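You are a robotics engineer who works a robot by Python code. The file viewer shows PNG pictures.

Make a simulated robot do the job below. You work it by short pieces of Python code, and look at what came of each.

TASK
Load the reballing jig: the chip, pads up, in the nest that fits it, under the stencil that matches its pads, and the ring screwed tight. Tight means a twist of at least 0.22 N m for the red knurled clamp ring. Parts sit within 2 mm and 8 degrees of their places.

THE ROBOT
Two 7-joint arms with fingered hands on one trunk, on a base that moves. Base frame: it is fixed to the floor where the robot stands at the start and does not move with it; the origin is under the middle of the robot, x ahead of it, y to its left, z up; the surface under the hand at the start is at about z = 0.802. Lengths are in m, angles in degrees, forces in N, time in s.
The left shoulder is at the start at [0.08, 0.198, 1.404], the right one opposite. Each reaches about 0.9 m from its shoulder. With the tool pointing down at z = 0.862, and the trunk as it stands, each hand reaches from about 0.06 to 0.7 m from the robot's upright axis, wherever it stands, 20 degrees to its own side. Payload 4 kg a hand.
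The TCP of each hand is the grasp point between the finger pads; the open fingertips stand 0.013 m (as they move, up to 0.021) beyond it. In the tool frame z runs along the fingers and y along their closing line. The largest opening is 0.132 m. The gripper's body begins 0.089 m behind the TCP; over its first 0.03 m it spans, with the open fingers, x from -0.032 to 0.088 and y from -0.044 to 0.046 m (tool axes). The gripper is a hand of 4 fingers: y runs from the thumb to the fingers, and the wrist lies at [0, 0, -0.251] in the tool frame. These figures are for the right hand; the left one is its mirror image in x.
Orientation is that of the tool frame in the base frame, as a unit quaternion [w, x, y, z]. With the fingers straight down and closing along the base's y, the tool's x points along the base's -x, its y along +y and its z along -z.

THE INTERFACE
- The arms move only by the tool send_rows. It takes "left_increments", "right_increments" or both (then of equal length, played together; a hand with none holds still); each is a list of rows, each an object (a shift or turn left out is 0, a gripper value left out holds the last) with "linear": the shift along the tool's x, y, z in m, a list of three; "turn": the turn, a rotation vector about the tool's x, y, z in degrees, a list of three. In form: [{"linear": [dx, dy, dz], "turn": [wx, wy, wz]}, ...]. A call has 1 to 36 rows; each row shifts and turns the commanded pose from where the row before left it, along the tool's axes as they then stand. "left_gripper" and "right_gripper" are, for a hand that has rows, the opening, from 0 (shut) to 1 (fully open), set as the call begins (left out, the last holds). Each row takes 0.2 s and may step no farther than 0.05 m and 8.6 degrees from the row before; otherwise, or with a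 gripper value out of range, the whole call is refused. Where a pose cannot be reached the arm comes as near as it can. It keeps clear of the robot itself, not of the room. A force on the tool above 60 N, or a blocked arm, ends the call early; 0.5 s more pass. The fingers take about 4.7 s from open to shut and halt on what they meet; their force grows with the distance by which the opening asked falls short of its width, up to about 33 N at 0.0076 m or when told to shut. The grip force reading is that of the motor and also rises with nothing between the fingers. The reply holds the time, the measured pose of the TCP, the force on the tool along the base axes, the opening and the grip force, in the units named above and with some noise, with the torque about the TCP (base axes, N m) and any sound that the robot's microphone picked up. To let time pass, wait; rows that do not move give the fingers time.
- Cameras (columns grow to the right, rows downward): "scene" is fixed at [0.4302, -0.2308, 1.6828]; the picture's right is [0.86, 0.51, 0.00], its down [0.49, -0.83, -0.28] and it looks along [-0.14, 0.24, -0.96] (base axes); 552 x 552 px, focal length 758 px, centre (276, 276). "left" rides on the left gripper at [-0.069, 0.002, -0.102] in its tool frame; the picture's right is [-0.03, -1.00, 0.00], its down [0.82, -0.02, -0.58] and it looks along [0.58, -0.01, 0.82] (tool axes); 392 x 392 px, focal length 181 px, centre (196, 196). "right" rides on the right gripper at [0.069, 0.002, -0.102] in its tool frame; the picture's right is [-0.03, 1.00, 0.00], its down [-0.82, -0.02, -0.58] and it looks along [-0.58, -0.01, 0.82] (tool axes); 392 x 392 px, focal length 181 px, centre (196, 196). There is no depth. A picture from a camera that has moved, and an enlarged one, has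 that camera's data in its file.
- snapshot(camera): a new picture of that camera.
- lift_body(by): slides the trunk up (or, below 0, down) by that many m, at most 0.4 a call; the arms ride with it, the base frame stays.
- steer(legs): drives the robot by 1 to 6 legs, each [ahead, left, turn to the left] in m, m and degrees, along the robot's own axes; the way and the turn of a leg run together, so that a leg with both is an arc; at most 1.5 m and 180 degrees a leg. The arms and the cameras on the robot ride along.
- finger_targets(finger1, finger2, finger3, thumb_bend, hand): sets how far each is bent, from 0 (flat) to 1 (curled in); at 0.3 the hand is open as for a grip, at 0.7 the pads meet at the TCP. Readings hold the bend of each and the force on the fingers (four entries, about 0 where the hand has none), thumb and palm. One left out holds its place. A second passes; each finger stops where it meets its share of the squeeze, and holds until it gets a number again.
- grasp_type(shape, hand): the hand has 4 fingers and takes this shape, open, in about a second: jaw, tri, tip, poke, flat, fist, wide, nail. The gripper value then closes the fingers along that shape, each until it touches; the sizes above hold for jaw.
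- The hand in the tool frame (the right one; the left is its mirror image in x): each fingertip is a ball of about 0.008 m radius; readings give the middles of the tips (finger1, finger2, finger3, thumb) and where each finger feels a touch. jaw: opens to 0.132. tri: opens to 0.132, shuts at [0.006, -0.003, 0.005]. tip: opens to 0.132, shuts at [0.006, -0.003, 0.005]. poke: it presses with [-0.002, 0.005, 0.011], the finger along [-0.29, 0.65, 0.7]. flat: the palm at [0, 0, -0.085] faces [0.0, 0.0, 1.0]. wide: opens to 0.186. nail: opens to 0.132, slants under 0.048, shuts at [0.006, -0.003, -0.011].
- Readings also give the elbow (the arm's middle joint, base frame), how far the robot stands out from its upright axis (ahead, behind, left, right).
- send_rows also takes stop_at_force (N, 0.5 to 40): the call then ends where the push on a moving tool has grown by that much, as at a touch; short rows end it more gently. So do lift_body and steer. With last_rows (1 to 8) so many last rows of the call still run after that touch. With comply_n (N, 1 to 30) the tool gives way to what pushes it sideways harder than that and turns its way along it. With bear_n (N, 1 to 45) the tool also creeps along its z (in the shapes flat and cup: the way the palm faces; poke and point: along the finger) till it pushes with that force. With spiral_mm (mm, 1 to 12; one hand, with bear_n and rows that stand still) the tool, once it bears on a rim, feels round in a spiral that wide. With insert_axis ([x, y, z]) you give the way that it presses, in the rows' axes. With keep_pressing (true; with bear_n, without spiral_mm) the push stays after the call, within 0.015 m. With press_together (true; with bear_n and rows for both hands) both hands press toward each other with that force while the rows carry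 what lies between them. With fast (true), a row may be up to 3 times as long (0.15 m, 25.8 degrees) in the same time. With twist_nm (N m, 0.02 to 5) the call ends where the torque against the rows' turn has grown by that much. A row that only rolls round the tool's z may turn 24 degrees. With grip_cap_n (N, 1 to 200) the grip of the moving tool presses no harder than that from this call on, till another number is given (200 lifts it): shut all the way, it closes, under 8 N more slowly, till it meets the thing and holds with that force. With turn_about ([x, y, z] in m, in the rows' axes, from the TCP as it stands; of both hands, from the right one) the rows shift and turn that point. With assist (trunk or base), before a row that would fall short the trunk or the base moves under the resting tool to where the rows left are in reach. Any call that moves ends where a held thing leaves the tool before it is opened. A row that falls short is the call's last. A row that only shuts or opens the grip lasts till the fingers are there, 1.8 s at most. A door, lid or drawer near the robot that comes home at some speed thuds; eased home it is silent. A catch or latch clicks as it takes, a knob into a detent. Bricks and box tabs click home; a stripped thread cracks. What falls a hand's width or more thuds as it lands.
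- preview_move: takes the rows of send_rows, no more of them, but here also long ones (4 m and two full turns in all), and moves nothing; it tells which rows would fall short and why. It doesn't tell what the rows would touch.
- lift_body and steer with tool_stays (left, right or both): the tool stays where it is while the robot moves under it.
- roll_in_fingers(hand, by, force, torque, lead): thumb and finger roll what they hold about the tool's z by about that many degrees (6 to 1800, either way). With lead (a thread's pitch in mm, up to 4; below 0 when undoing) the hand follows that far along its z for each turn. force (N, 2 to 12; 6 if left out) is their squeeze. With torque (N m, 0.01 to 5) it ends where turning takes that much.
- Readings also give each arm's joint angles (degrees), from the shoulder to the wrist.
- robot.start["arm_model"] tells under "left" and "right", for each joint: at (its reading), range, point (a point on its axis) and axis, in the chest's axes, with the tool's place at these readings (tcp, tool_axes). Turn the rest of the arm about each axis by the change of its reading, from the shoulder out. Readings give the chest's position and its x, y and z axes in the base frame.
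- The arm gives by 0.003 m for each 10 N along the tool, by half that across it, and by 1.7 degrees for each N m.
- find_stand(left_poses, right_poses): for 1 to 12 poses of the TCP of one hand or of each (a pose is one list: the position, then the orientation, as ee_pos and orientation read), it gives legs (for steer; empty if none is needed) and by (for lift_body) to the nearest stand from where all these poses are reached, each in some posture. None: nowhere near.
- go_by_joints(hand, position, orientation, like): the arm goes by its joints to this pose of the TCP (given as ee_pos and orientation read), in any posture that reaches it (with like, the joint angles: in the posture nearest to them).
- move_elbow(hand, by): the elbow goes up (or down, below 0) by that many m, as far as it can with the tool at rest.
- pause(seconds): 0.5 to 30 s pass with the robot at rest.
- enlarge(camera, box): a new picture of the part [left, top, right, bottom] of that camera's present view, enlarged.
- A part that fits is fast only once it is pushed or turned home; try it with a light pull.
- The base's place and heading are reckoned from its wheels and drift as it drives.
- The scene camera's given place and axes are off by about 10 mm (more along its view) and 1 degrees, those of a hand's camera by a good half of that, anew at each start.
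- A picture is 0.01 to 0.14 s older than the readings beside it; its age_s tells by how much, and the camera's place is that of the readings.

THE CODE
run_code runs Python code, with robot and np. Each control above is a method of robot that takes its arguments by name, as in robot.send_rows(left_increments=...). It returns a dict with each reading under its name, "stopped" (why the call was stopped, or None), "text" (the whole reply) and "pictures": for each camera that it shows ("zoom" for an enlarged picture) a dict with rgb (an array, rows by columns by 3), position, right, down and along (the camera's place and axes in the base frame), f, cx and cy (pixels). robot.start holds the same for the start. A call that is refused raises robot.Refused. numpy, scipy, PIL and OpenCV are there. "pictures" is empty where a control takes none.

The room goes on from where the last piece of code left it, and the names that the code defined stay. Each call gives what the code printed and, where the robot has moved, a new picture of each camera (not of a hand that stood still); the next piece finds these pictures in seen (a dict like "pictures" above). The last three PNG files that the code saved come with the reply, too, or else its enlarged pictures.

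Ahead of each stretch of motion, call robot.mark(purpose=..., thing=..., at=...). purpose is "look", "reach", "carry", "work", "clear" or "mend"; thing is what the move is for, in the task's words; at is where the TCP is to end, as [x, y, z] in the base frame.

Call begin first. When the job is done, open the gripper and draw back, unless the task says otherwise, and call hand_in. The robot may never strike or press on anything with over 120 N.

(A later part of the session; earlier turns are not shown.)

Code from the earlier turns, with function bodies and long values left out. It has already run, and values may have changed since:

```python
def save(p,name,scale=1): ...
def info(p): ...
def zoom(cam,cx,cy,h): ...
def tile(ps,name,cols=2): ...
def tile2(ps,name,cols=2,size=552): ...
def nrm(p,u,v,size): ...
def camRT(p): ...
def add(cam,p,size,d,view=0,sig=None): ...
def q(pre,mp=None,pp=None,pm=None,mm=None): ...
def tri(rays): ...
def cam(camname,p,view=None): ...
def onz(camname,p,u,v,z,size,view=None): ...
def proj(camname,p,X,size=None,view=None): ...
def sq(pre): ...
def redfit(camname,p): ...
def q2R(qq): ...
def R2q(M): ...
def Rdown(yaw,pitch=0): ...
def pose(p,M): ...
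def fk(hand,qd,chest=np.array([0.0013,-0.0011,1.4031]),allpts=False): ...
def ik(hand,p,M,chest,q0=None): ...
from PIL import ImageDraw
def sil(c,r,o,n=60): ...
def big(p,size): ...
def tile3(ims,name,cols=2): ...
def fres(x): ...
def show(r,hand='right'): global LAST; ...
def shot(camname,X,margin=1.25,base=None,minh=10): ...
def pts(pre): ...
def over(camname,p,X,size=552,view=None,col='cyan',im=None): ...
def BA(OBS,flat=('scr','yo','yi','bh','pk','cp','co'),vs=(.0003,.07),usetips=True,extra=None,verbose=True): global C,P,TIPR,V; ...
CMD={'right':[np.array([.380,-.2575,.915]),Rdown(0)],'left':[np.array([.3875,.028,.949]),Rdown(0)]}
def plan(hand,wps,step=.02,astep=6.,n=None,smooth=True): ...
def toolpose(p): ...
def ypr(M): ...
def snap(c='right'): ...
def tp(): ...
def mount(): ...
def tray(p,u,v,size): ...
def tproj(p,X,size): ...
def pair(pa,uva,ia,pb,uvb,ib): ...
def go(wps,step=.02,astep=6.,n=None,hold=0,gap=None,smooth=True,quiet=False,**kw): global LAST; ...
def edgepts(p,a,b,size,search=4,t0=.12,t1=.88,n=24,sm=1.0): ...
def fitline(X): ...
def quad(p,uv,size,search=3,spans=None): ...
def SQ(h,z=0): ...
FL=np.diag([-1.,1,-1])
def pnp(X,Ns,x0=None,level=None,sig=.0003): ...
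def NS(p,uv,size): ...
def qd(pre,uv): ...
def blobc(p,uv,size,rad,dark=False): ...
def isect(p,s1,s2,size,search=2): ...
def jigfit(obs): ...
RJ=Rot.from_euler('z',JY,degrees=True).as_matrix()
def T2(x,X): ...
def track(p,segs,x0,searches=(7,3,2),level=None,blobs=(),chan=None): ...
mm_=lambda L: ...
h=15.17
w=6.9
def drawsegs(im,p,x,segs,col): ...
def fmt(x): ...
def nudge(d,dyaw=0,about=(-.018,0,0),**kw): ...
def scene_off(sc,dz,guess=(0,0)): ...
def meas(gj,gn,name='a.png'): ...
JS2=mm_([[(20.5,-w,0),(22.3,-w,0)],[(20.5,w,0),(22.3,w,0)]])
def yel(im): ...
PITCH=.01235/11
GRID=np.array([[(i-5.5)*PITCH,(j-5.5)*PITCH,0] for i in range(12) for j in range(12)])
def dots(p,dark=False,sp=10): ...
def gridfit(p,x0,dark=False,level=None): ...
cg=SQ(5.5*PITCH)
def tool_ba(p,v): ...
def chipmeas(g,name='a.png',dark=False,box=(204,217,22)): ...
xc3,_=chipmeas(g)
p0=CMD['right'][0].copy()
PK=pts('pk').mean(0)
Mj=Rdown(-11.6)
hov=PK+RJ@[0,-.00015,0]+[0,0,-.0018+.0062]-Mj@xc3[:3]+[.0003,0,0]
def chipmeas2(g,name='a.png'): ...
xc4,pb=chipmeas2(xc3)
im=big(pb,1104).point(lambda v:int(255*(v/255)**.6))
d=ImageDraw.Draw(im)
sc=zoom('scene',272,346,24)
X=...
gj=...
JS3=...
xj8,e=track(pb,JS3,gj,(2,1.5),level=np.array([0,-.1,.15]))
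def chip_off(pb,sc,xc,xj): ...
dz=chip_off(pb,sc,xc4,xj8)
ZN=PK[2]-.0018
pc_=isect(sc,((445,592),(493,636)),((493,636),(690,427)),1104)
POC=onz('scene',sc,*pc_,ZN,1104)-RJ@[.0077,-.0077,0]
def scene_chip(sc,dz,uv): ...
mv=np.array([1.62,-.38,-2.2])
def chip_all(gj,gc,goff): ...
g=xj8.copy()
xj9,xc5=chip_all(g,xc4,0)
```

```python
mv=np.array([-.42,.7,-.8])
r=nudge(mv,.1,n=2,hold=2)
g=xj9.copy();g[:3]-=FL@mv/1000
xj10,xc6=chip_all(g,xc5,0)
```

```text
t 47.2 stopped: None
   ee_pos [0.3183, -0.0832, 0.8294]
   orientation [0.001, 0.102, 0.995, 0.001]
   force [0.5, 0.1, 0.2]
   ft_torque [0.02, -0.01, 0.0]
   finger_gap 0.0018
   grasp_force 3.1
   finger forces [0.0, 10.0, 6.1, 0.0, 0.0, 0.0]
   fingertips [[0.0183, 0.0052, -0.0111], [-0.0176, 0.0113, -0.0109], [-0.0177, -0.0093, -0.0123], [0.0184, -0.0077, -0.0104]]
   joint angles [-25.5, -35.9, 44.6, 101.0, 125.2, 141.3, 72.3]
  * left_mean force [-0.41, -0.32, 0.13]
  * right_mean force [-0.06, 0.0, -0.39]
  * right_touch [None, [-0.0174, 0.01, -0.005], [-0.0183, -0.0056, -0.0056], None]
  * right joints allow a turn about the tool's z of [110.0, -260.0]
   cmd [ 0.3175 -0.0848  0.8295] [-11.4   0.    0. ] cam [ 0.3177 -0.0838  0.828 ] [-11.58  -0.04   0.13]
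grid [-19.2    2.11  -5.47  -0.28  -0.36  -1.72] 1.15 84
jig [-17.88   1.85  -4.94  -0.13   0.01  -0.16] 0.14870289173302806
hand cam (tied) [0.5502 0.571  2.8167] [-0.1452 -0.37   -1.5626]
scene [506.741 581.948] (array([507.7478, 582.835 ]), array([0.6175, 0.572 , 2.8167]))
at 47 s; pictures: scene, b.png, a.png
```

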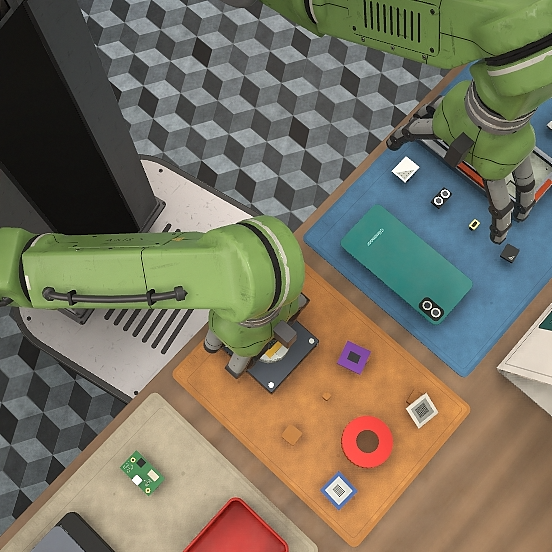

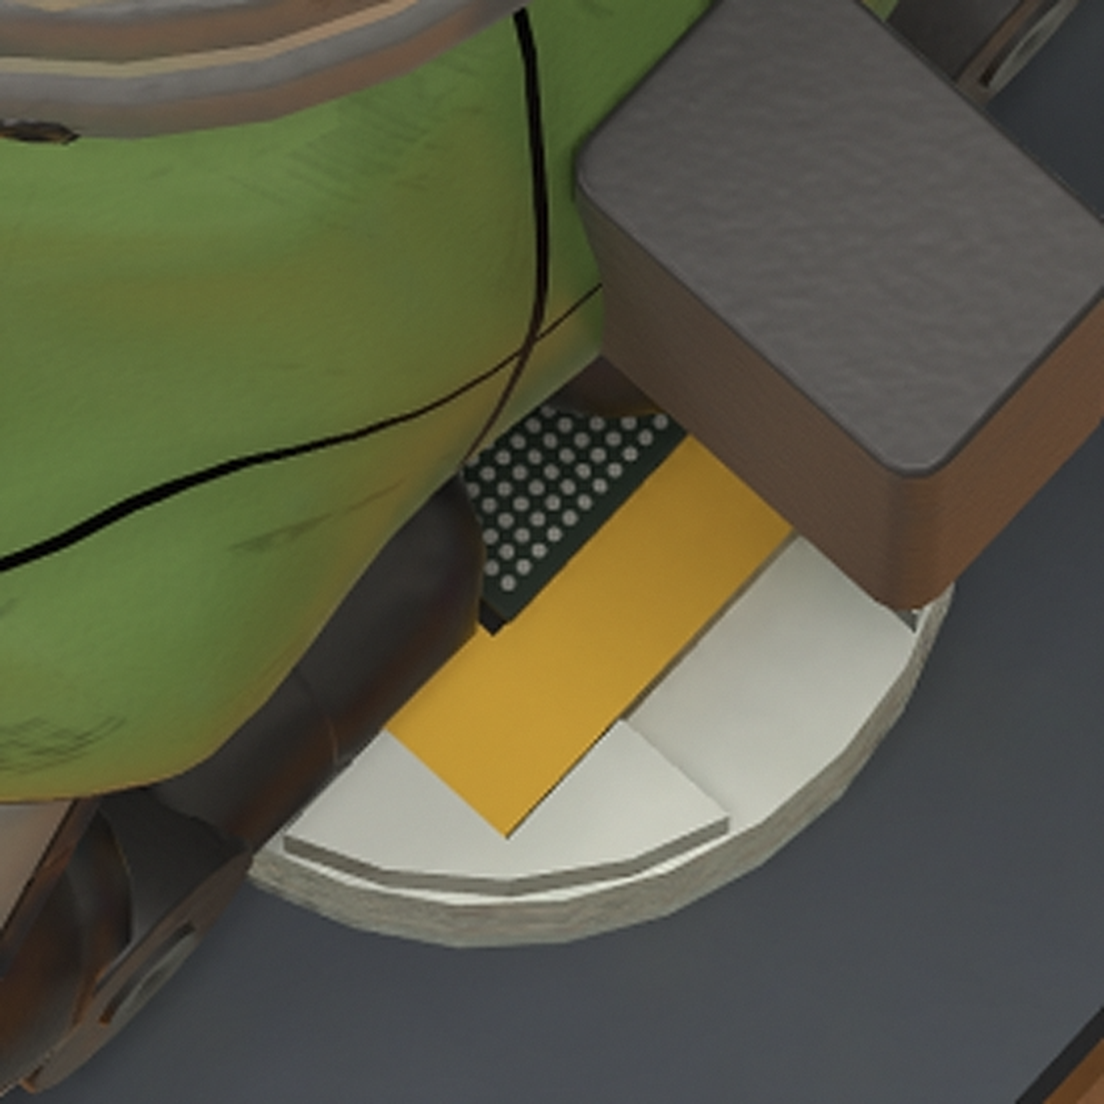

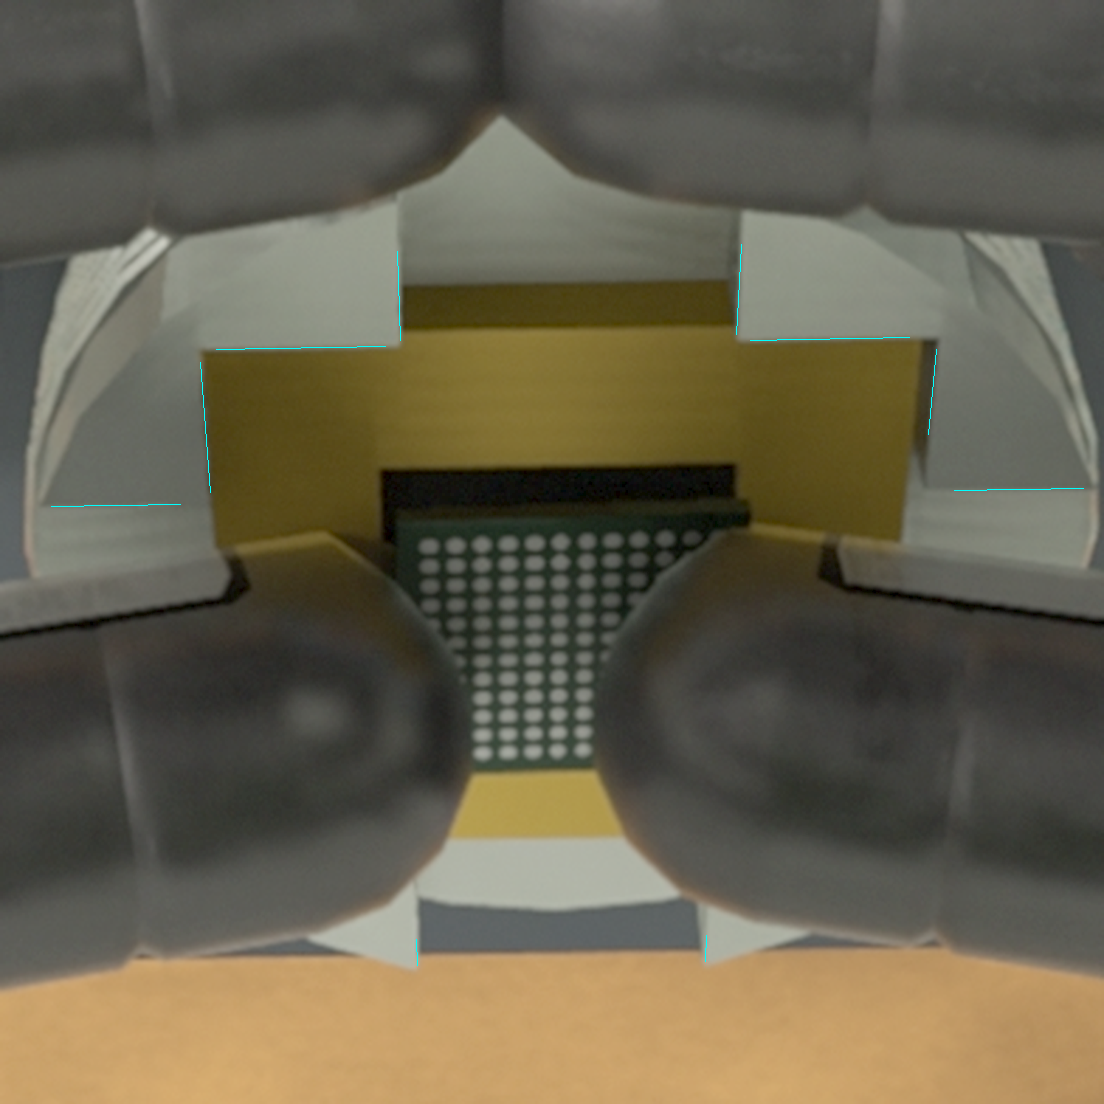

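```python
mv=np.array([-.5,-.1,-.3])
r=nudge(mv,0,n=1,hold=2,quiet=True);print(r['right_mean force'],r['right_finger forces'])
g=xj10.copy();g[:3]-=FL@mv/1000
xj11,xc7=chip_all(g,xc6,0)
```

```text
[-0.53, -0.11, -0.65] [0.0, 10.1, 6.2, 0.0, 0.0, 0.1]
grid [-19.24   2.11  -5.43  -0.27  -0.38  -1.76] 1.25 85
jig [-19.15   2.25  -5.47  -0.3    0.16  -0.37] 0.1742717881115933
hand cam (tied) [-0.6879  0.1798  2.2473] [ 0.0296 -0.5408 -1.3869]
scene [483.2662 573.2353] (array([481.3743, 572.3141]), array([-0.789 ,  0.1502,  2.2473]))
at 48 s; pictures: scene, b.png, a.png
```

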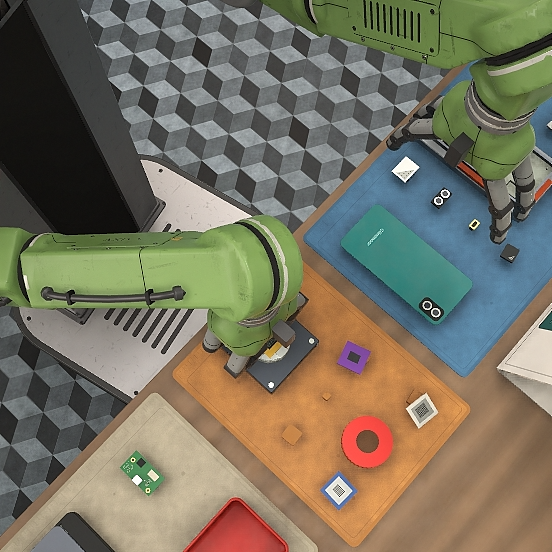

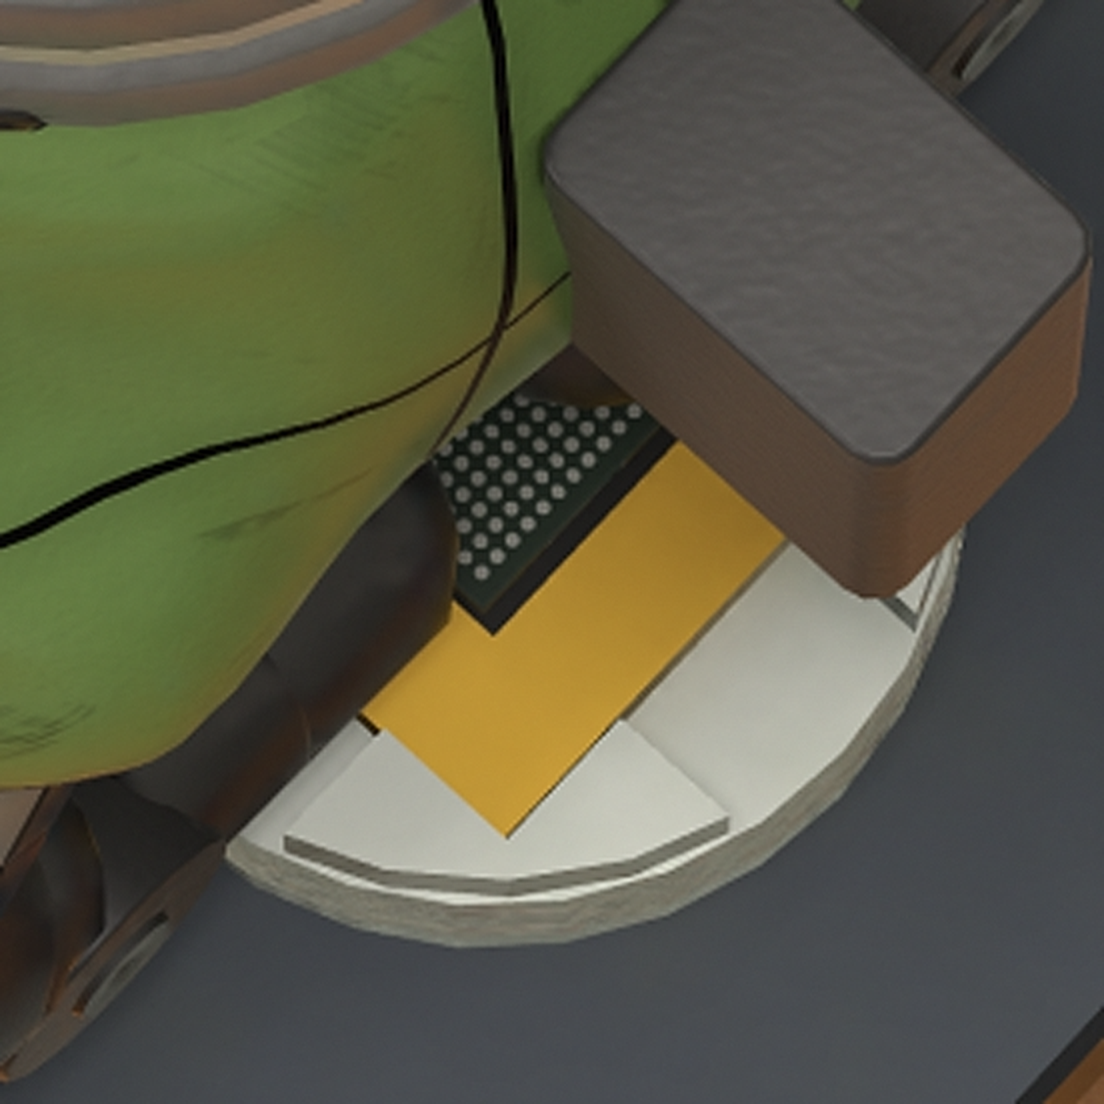

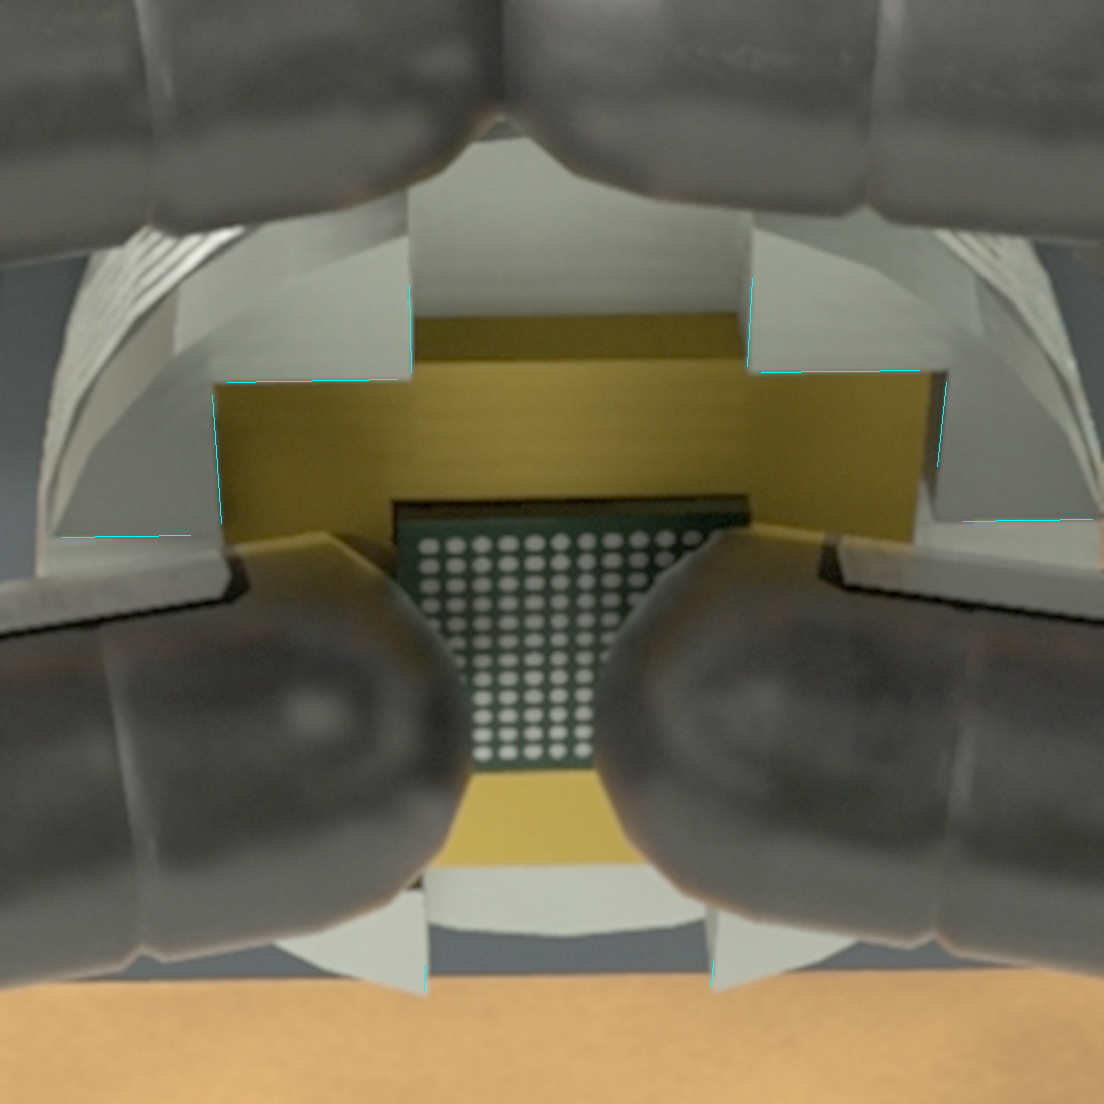

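```python
def sc_only(d):
    sc=zoom('scene',272,346,24)
    D=(dots(sc,False,11)+.5)*2-.5
    W_=np.array([(RJ.T@(onz('scene',sc,*c,ZN+d[2]/1000,1104)-POC))[:2]*1000 for c in D])
    im=np.asarray(sc['rgb']).astype(float);col=np.array([im[int(v/2),int(u/2)] for u,v in D])
    ok=(abs(W_).max(1)<8.2)&(col[:,2]>.75*col[:,0])
    W_=W_[ok];nb=(np.linalg.norm(W_[:,None]-W_[None],axis=2)<1.25).sum(1);W_=W_[nb>=3]
    c=W_[(W_[:,0]-W_[:,1]).argmax()];k=np.round((W_-c)/(PITCH*1000));c=c+np.median(W_-c-k*PITCH*1000,axis=0)
    return c-np.array([5.5,-5.5])*PITCH*1000
print(sc_only([0,0,2.3]))
for i in range(2):
    r=robot.pause(seconds=.5);print(r['time_s'],sc_only([0,0,2.3]),r['right_mean force'] if 'right_mean force' in r else r['right_force'],r['right_joint angles'],r['chest position'])
```

```text
[-0.7689  0.1352]
48.4 [-0.6816  0.1524] [0.58, -0.14, 0.33] [-25.6, -36.0, 44.4, 101.3, 125.3, 141.1, 72.6] [0.0022, -0.0004, 1.3077]
48.9 [-0.6712  0.1605] [0.04, 0.2, 0.03] [-25.6, -36.0, 44.4, 101.3, 125.3, 141.1, 72.6] [0.0022, -0.0003, 1.3077]
at 49 s; pictures: scene, 240_zoom.png, 242_zoom.png, 244_zoom.png
```

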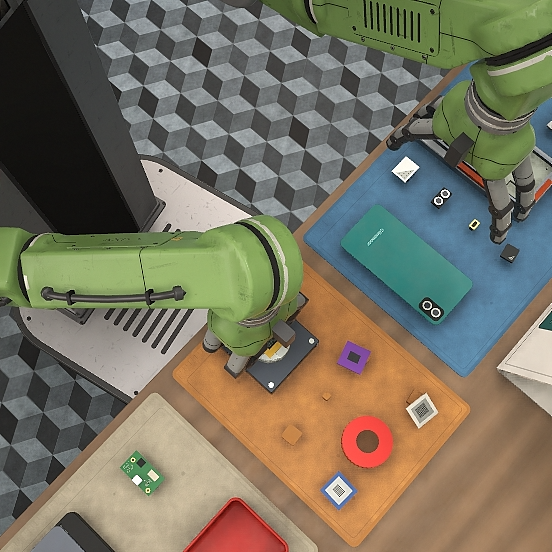

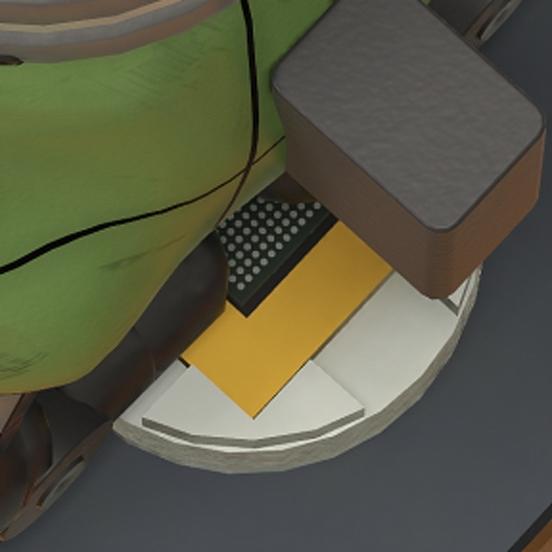

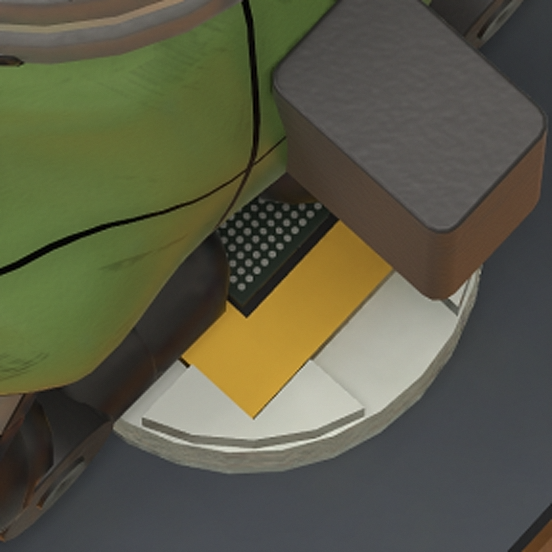

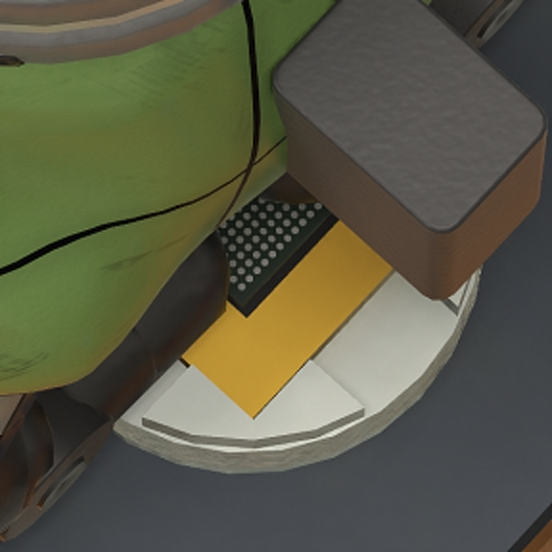

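```python
o=sc_only([0,0,2.3])
for i in range(4):
    if abs(o[0])<.13 and -.15<o[1]<.6: break
    mv=np.array([np.clip(-.6*o[0],-.35,.35),np.clip(.5*(.25-o[1]),-.3,.3) if not -.05<o[1]<.5 else 0,0])
    r=nudge(mv,0,n=1,hold=2,quiet=True);o=sc_only([0,0,2.3]);print(mv,o,r['right_mean force'],r['right_joint angles'])
g=xj11.copy();g[:2]-=(FL@np.r_[o-[-.77,.14],0])[:2]/1000
xj12,xc8=chip_all(g,xc7,0)
```

```text
[0.35 0.   0.  ] [-0.6685  0.1561] [-0.37, -0.21, 0.14] [-25.6, -36.0, 44.4, 101.3, 125.3, 141.1, 72.6]
[0.35 0.   0.  ] [0.2303 0.3472] [0.18, 0.09, 0.32] [-25.5, -35.9, 44.3, 101.1, 125.4, 141.0, 72.5]
[-0.1382  0.      0.    ] [0.2167 0.351 ] [-0.04, -0.51, 0.57] [-25.6, -35.9, 44.3, 101.1, 125.4, 141.0, 72.5]
[-0.13  0.    0.  ] [0.2215 0.351 ] [-0.05, -0.06, 0.49] [-25.6, -35.9, 44.3, 101.1, 125.4, 141.0, 72.5]
grid [-19.18   2.11  -5.51  -0.28  -0.33  -1.74] 1.17 84
jig [-18.27   2.04  -5.77  -0.07  -0.17  -0.08] 0.11703146790542328
hand cam (tied) [0.1288 0.3843 2.0197] [-0.2085 -0.1613 -1.6642]
scene [498.13   582.0572] (array([499.1694, 582.4413]), array([0.1801, 0.405 , 2.0197]))
at 52 s; pictures: scene, b.png, a.png
```

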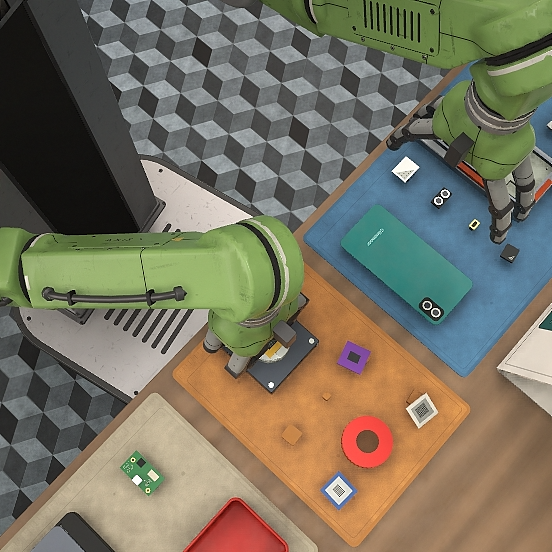

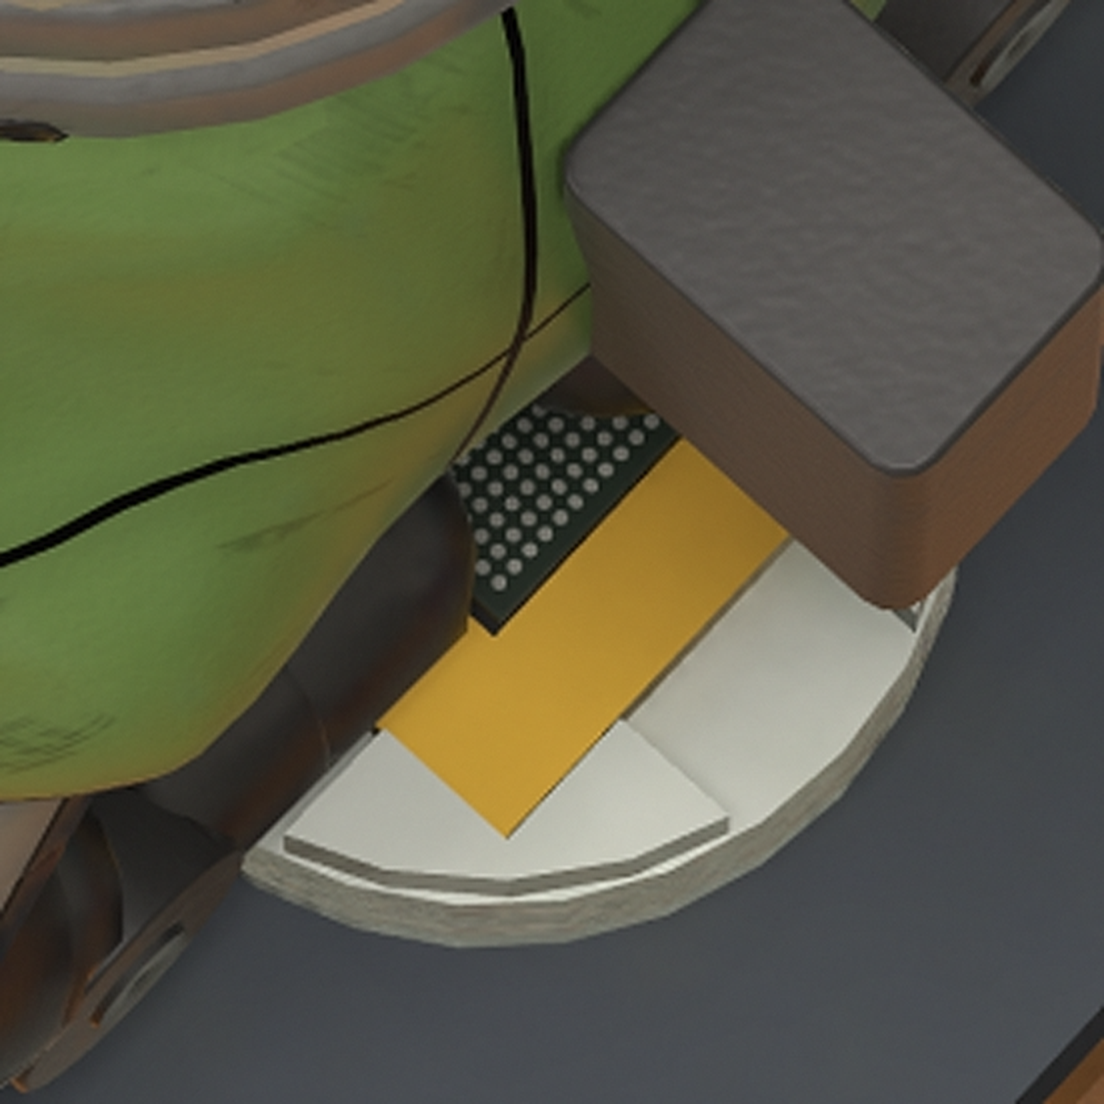

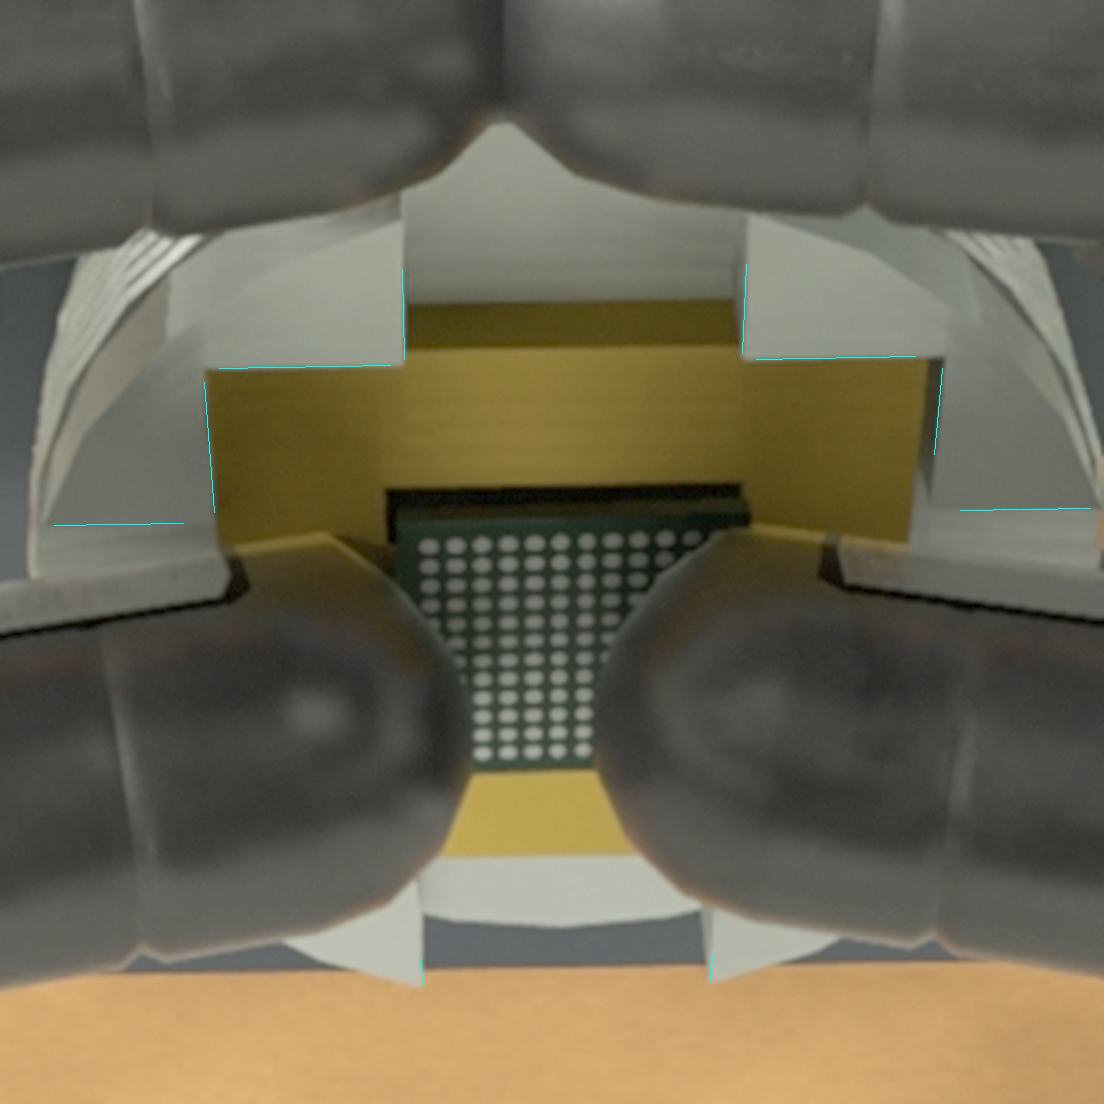

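```python
robot.mark(purpose='clear',thing='chip',at=(CMD['right'][0]+[0,0,.015]).tolist())
r=go(None,hold=5,gap=.018)
g=xc8.copy();g[2]=-.004;g[1]=.0017
xc9,_=chipmeas(g,'c.png',box=(205,216,22))
pb=zoom('right',205,216,32);big(pb,1104).point(lambda v:int(255*(v/255)**.6)).save('a.png')
sc=zoom('scene',272,346,24);save(sc,'b.png',2)
print(sc_only([0,0,0]))
```

```text
t 53.6 stopped: None
   ee_pos [0.3176, -0.0843, 0.8285]
   orientation [0.002, 0.102, 0.995, 0.001]
   force [-0.5, -0.8, 2.5]
   ft_torque [0.01, -0.05, -0.01]
   finger_gap 0.0194
   grasp_force 0.1
   finger forces [0.0, 10.6, 0.7, 0.0, 0.0, 0.0]
   fingertips [[0.0185, 0.0164, -0.0105], [-0.0177, 0.0174, -0.011], [-0.0173, -0.0186, -0.0088], [0.018, -0.0174, -0.0101]]
   joint angles [-25.5, -35.9, 44.3, 101.2, 125.4, 141.0, 72.5]
  * left_mean force [-0.06, 0.02, 0.05]
  * right_mean force [-0.08, -0.25, 1.43]
  * right_touch [None, [-0.0178, 0.0156, -0.0045], [-0.0182, -0.0124, -0.0029], None]
  * right joints allow a turn about the tool's z of [110.0, -260.0]
   cmd [ 0.3174 -0.0849  0.8292] [-11.4   0.    0. ] cam [ 0.3159 -0.0846  0.8279] [-11.56  -0.1    0.15]
grid [-18.7    4.31  -5.31  -0.2    0.05   1.02] 0.83 84
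[-0.0337  8.3427]
at 54 s; pictures: scene, right, c.png, a.png, b.png
```

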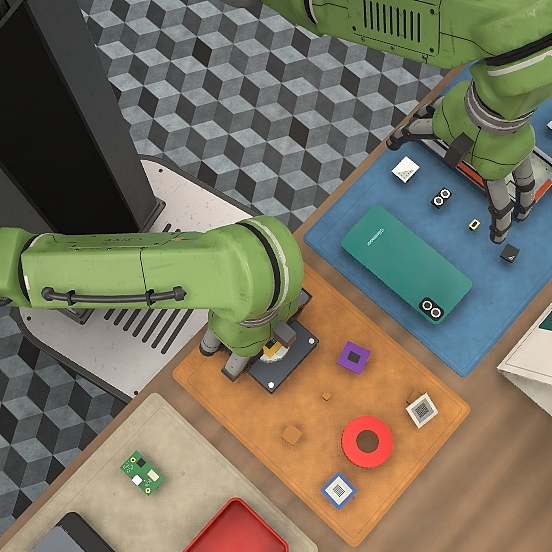

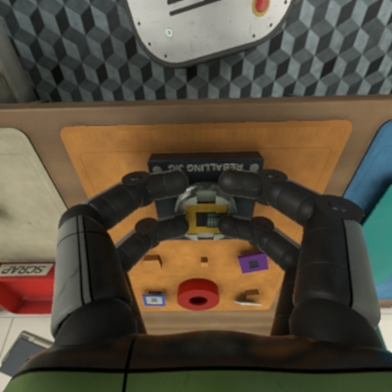

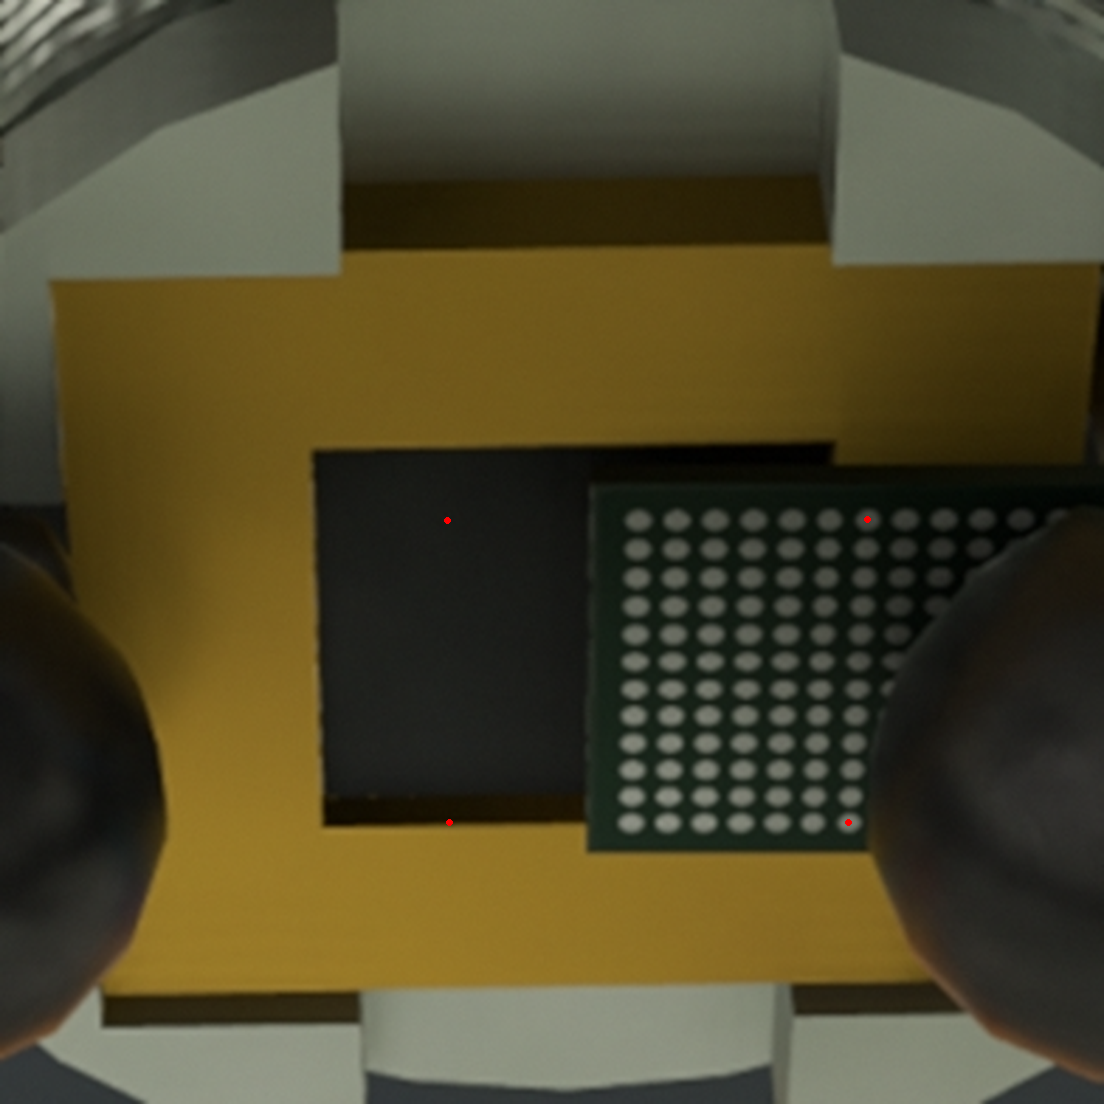

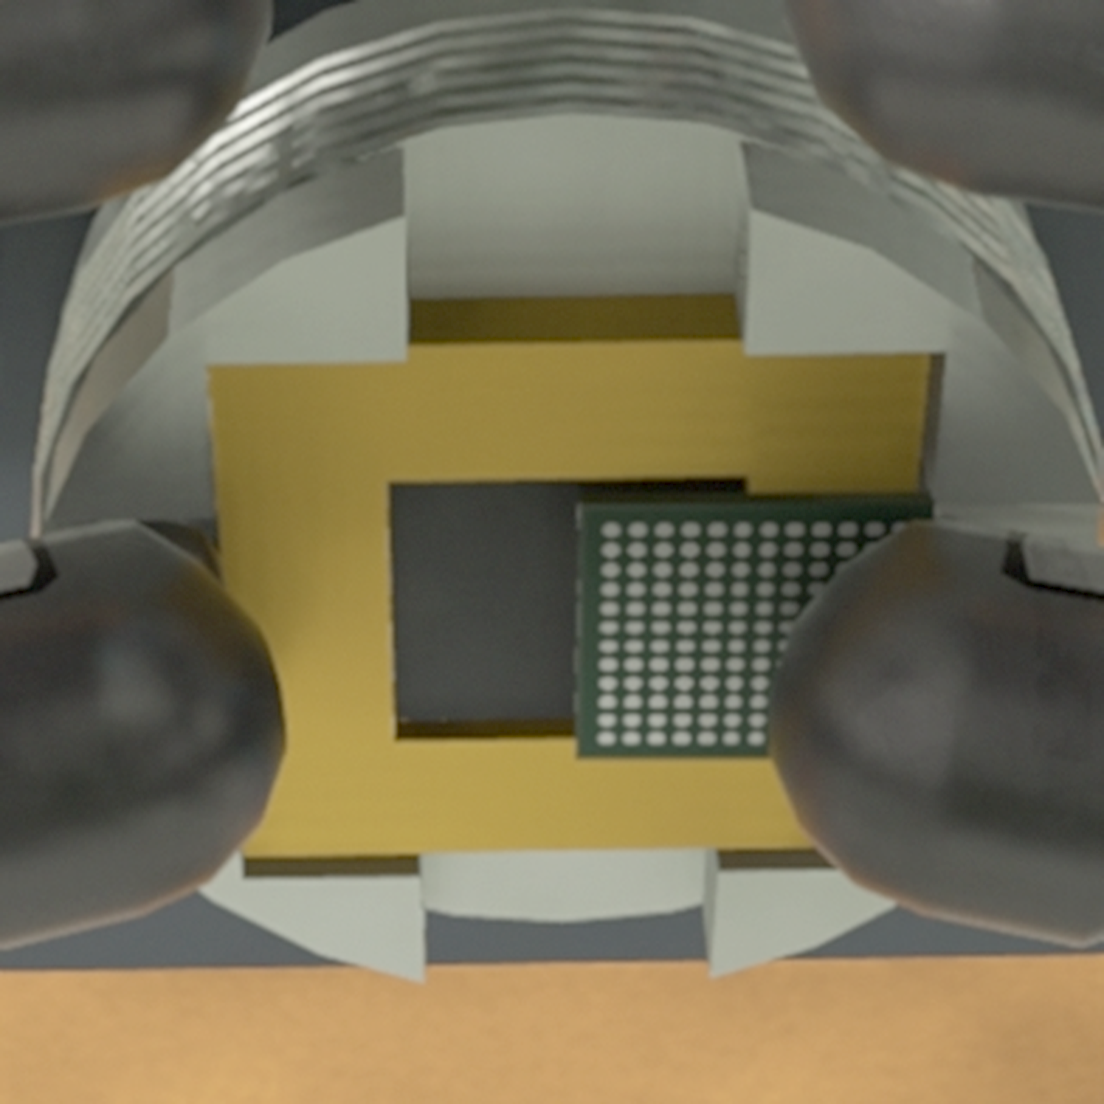

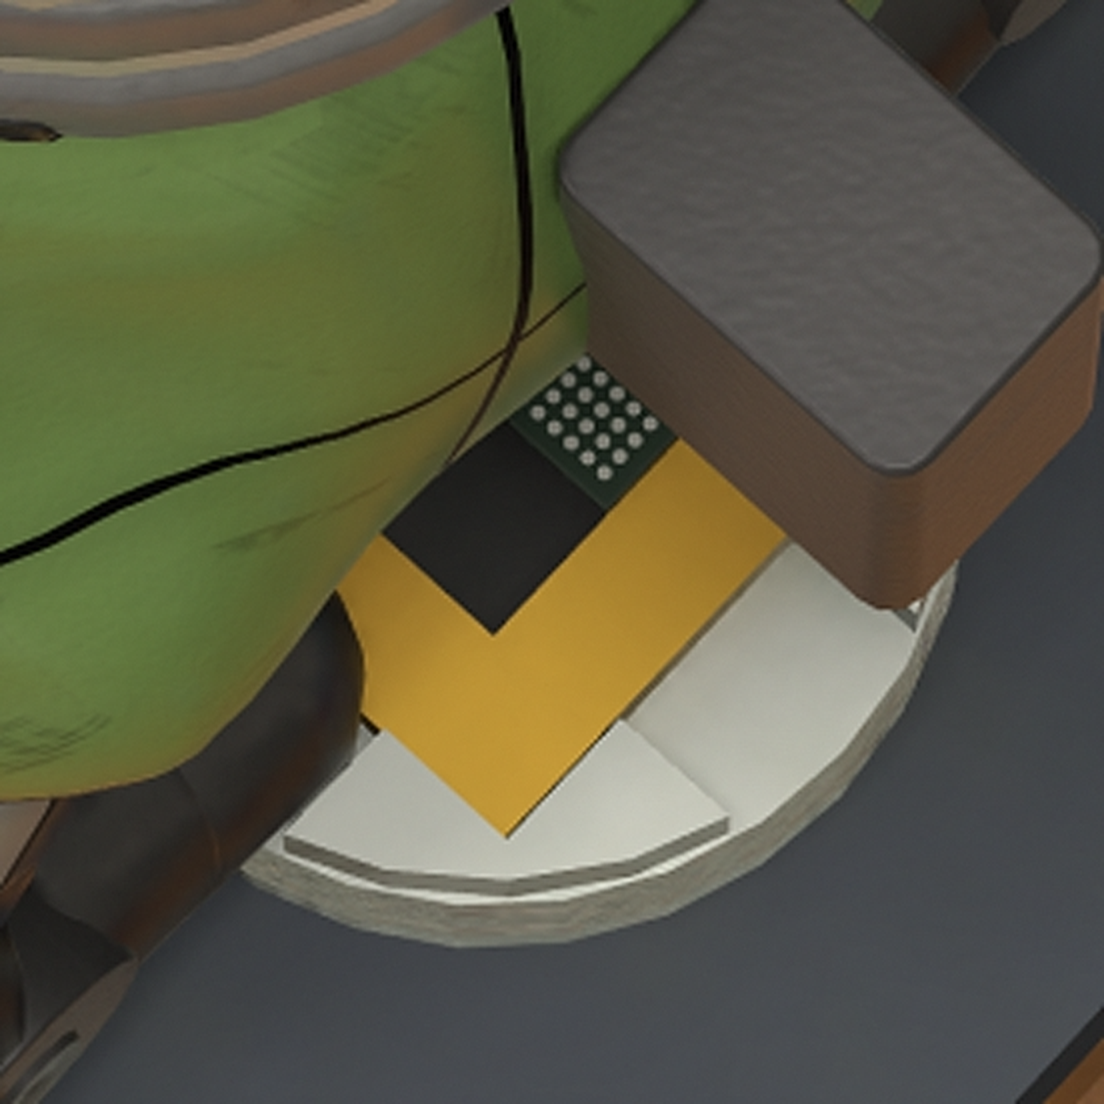

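```python
robot.mark(purpose='mend',thing='chip, stuck on a nail, into the nest',at=(CMD['right'][0]+[0,0,.0007]).tolist())
r=nudge([.08,0,.7],0,n=1,hold=3)
def state(gj,gc):
    pb=zoom('right',205,216,32)
    xc,e,n_=gridfit(pb,gc);print('chip',fmt(xc),round(e,2),n_)
    sg=[JS3[i] for i in(0,1,2,3,6,7,8,9)]
    xj,e=track(pb,sg[:4],gj,(9,5),level=np.array([0,-.1,.05]))
    xj,e=track(pb,sg,xj,(3,1.5),level=np.array([0,-.1,.1]));print('jig',fmt(xj),e)
    d=FL@(xc[:3]-xj[:3])*1000-(FL@(xc4[:3]-xj8[:3])*1000-[-1.62,.38,5.87]);print('hand cam (tied)',d,(xc-xj)[3:])
    im=drawsegs(big(pb,1104).point(lambda v:int(255*(v/255)**.6)),pb,xj,sg,'cyan');dr=ImageDraw.Draw(im)
    for u,v in tproj(pb,T2(xc,cg),1104): dr.ellipse([u-3,v-3,u+3,v+3],fill='red')
    im.save('a.png')
    zc=d[2]-6.2*np.sin(np.radians(xc[5]))
    print('scene',sc_only([0,0,zc]));save(zoom('scene',272,346,24),'b.png',2)
    return xj,xc,pb
gc=xc9.copy();gc[1]+=5*PITCH;gc[2]-=.0001
def gridsearch(g,box=(205,216,32),dark=False,yaws=(0,),rolls=(0,),rad=3.2):
    from scipy.spatial import cKDTree
    p=zoom('right',*box);W=392
    U=tproj(p,T2(g,GRID),W);sp=np.linalg.norm(U[1]-U[0])*.5+np.linalg.norm(U[12]-U[0])*.5;D=dots(p,dark,sp)
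    nb=(np.linalg.norm(D[:,None]-D[None],axis=2)<1.3*sp).sum(1);D=D[nb>=3]
    tr=cKDTree(D);best=(-1,None)
    for dy in yaws:
      for dr in rolls:
        g2=g.copy();g2[3]+=dy;g2[5]+=dr;U=tproj(p,T2(g2,GRID),W);c=U[74]
        for dpt in D[np.linalg.norm(D-c,axis=1)<rad*sp]:
            dd=tr.query(U+dpt-c)[0];s=np.exp(-(dd/(.2*sp))**2).sum()+1.5*(dpt-c)[0]/sp
            if s>best[0]: best=(s,U+dpt-c)
    return pnp(GRID,NS(p,best[1],W),g)[0]
xj13,xc10,pb=state(xj12,gridsearch(gc))
```

```text
t 54.6 stopped: None
   ee_pos [0.317, -0.0849, 0.8287]
   orientation [0.001, 0.102, 0.995, 0.001]
   force [0.4, 0.6, 0.5]
   ft_torque [-0.03, 0.02, 0.01]
   finger_gap 0.0187
   grasp_force 0.1
   finger forces [0.0, 8.8, 0.0, 0.1, 0.0, 0.0]
   fingertips [[0.0185, 0.0164, -0.0105], [-0.0186, 0.0167, -0.0105], [-0.0173, -0.0175, -0.0103], [0.018, -0.0174, -0.0101]]
   joint angles [-25.4, -36.0, 44.6, 101.1, 125.1, 141.3, 72.2]
  * left_mean force [-0.07, -0.26, 0.14]
  * right_mean force [-0.12, 0.09, 0.46]
  * right_touch [None, [-0.0179, 0.0164, -0.0041], None, None]
  * right joints allow a turn about the tool's z of [110.0, -260.0]
   cmd [ 0.3175 -0.0849  0.8299] [-11.4   0.    0. ] cam [ 0.3168 -0.0855  0.8287] [-11.56  -0.06   0.12]
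chip [-18.96   9.15  -4.55  -0.3   -0.21   1.26] 1.25 97
jig [-18.15   2.48  -4.63  -0.07   0.03  -0.03] 0.14655289477559097
hand cam (tied) [0.0345 6.9779 2.1982] [-0.2278 -0.2422  1.2948]
scene [0.2668 6.9863]
at 55 s; pictures: scene, a.png, b.png
```

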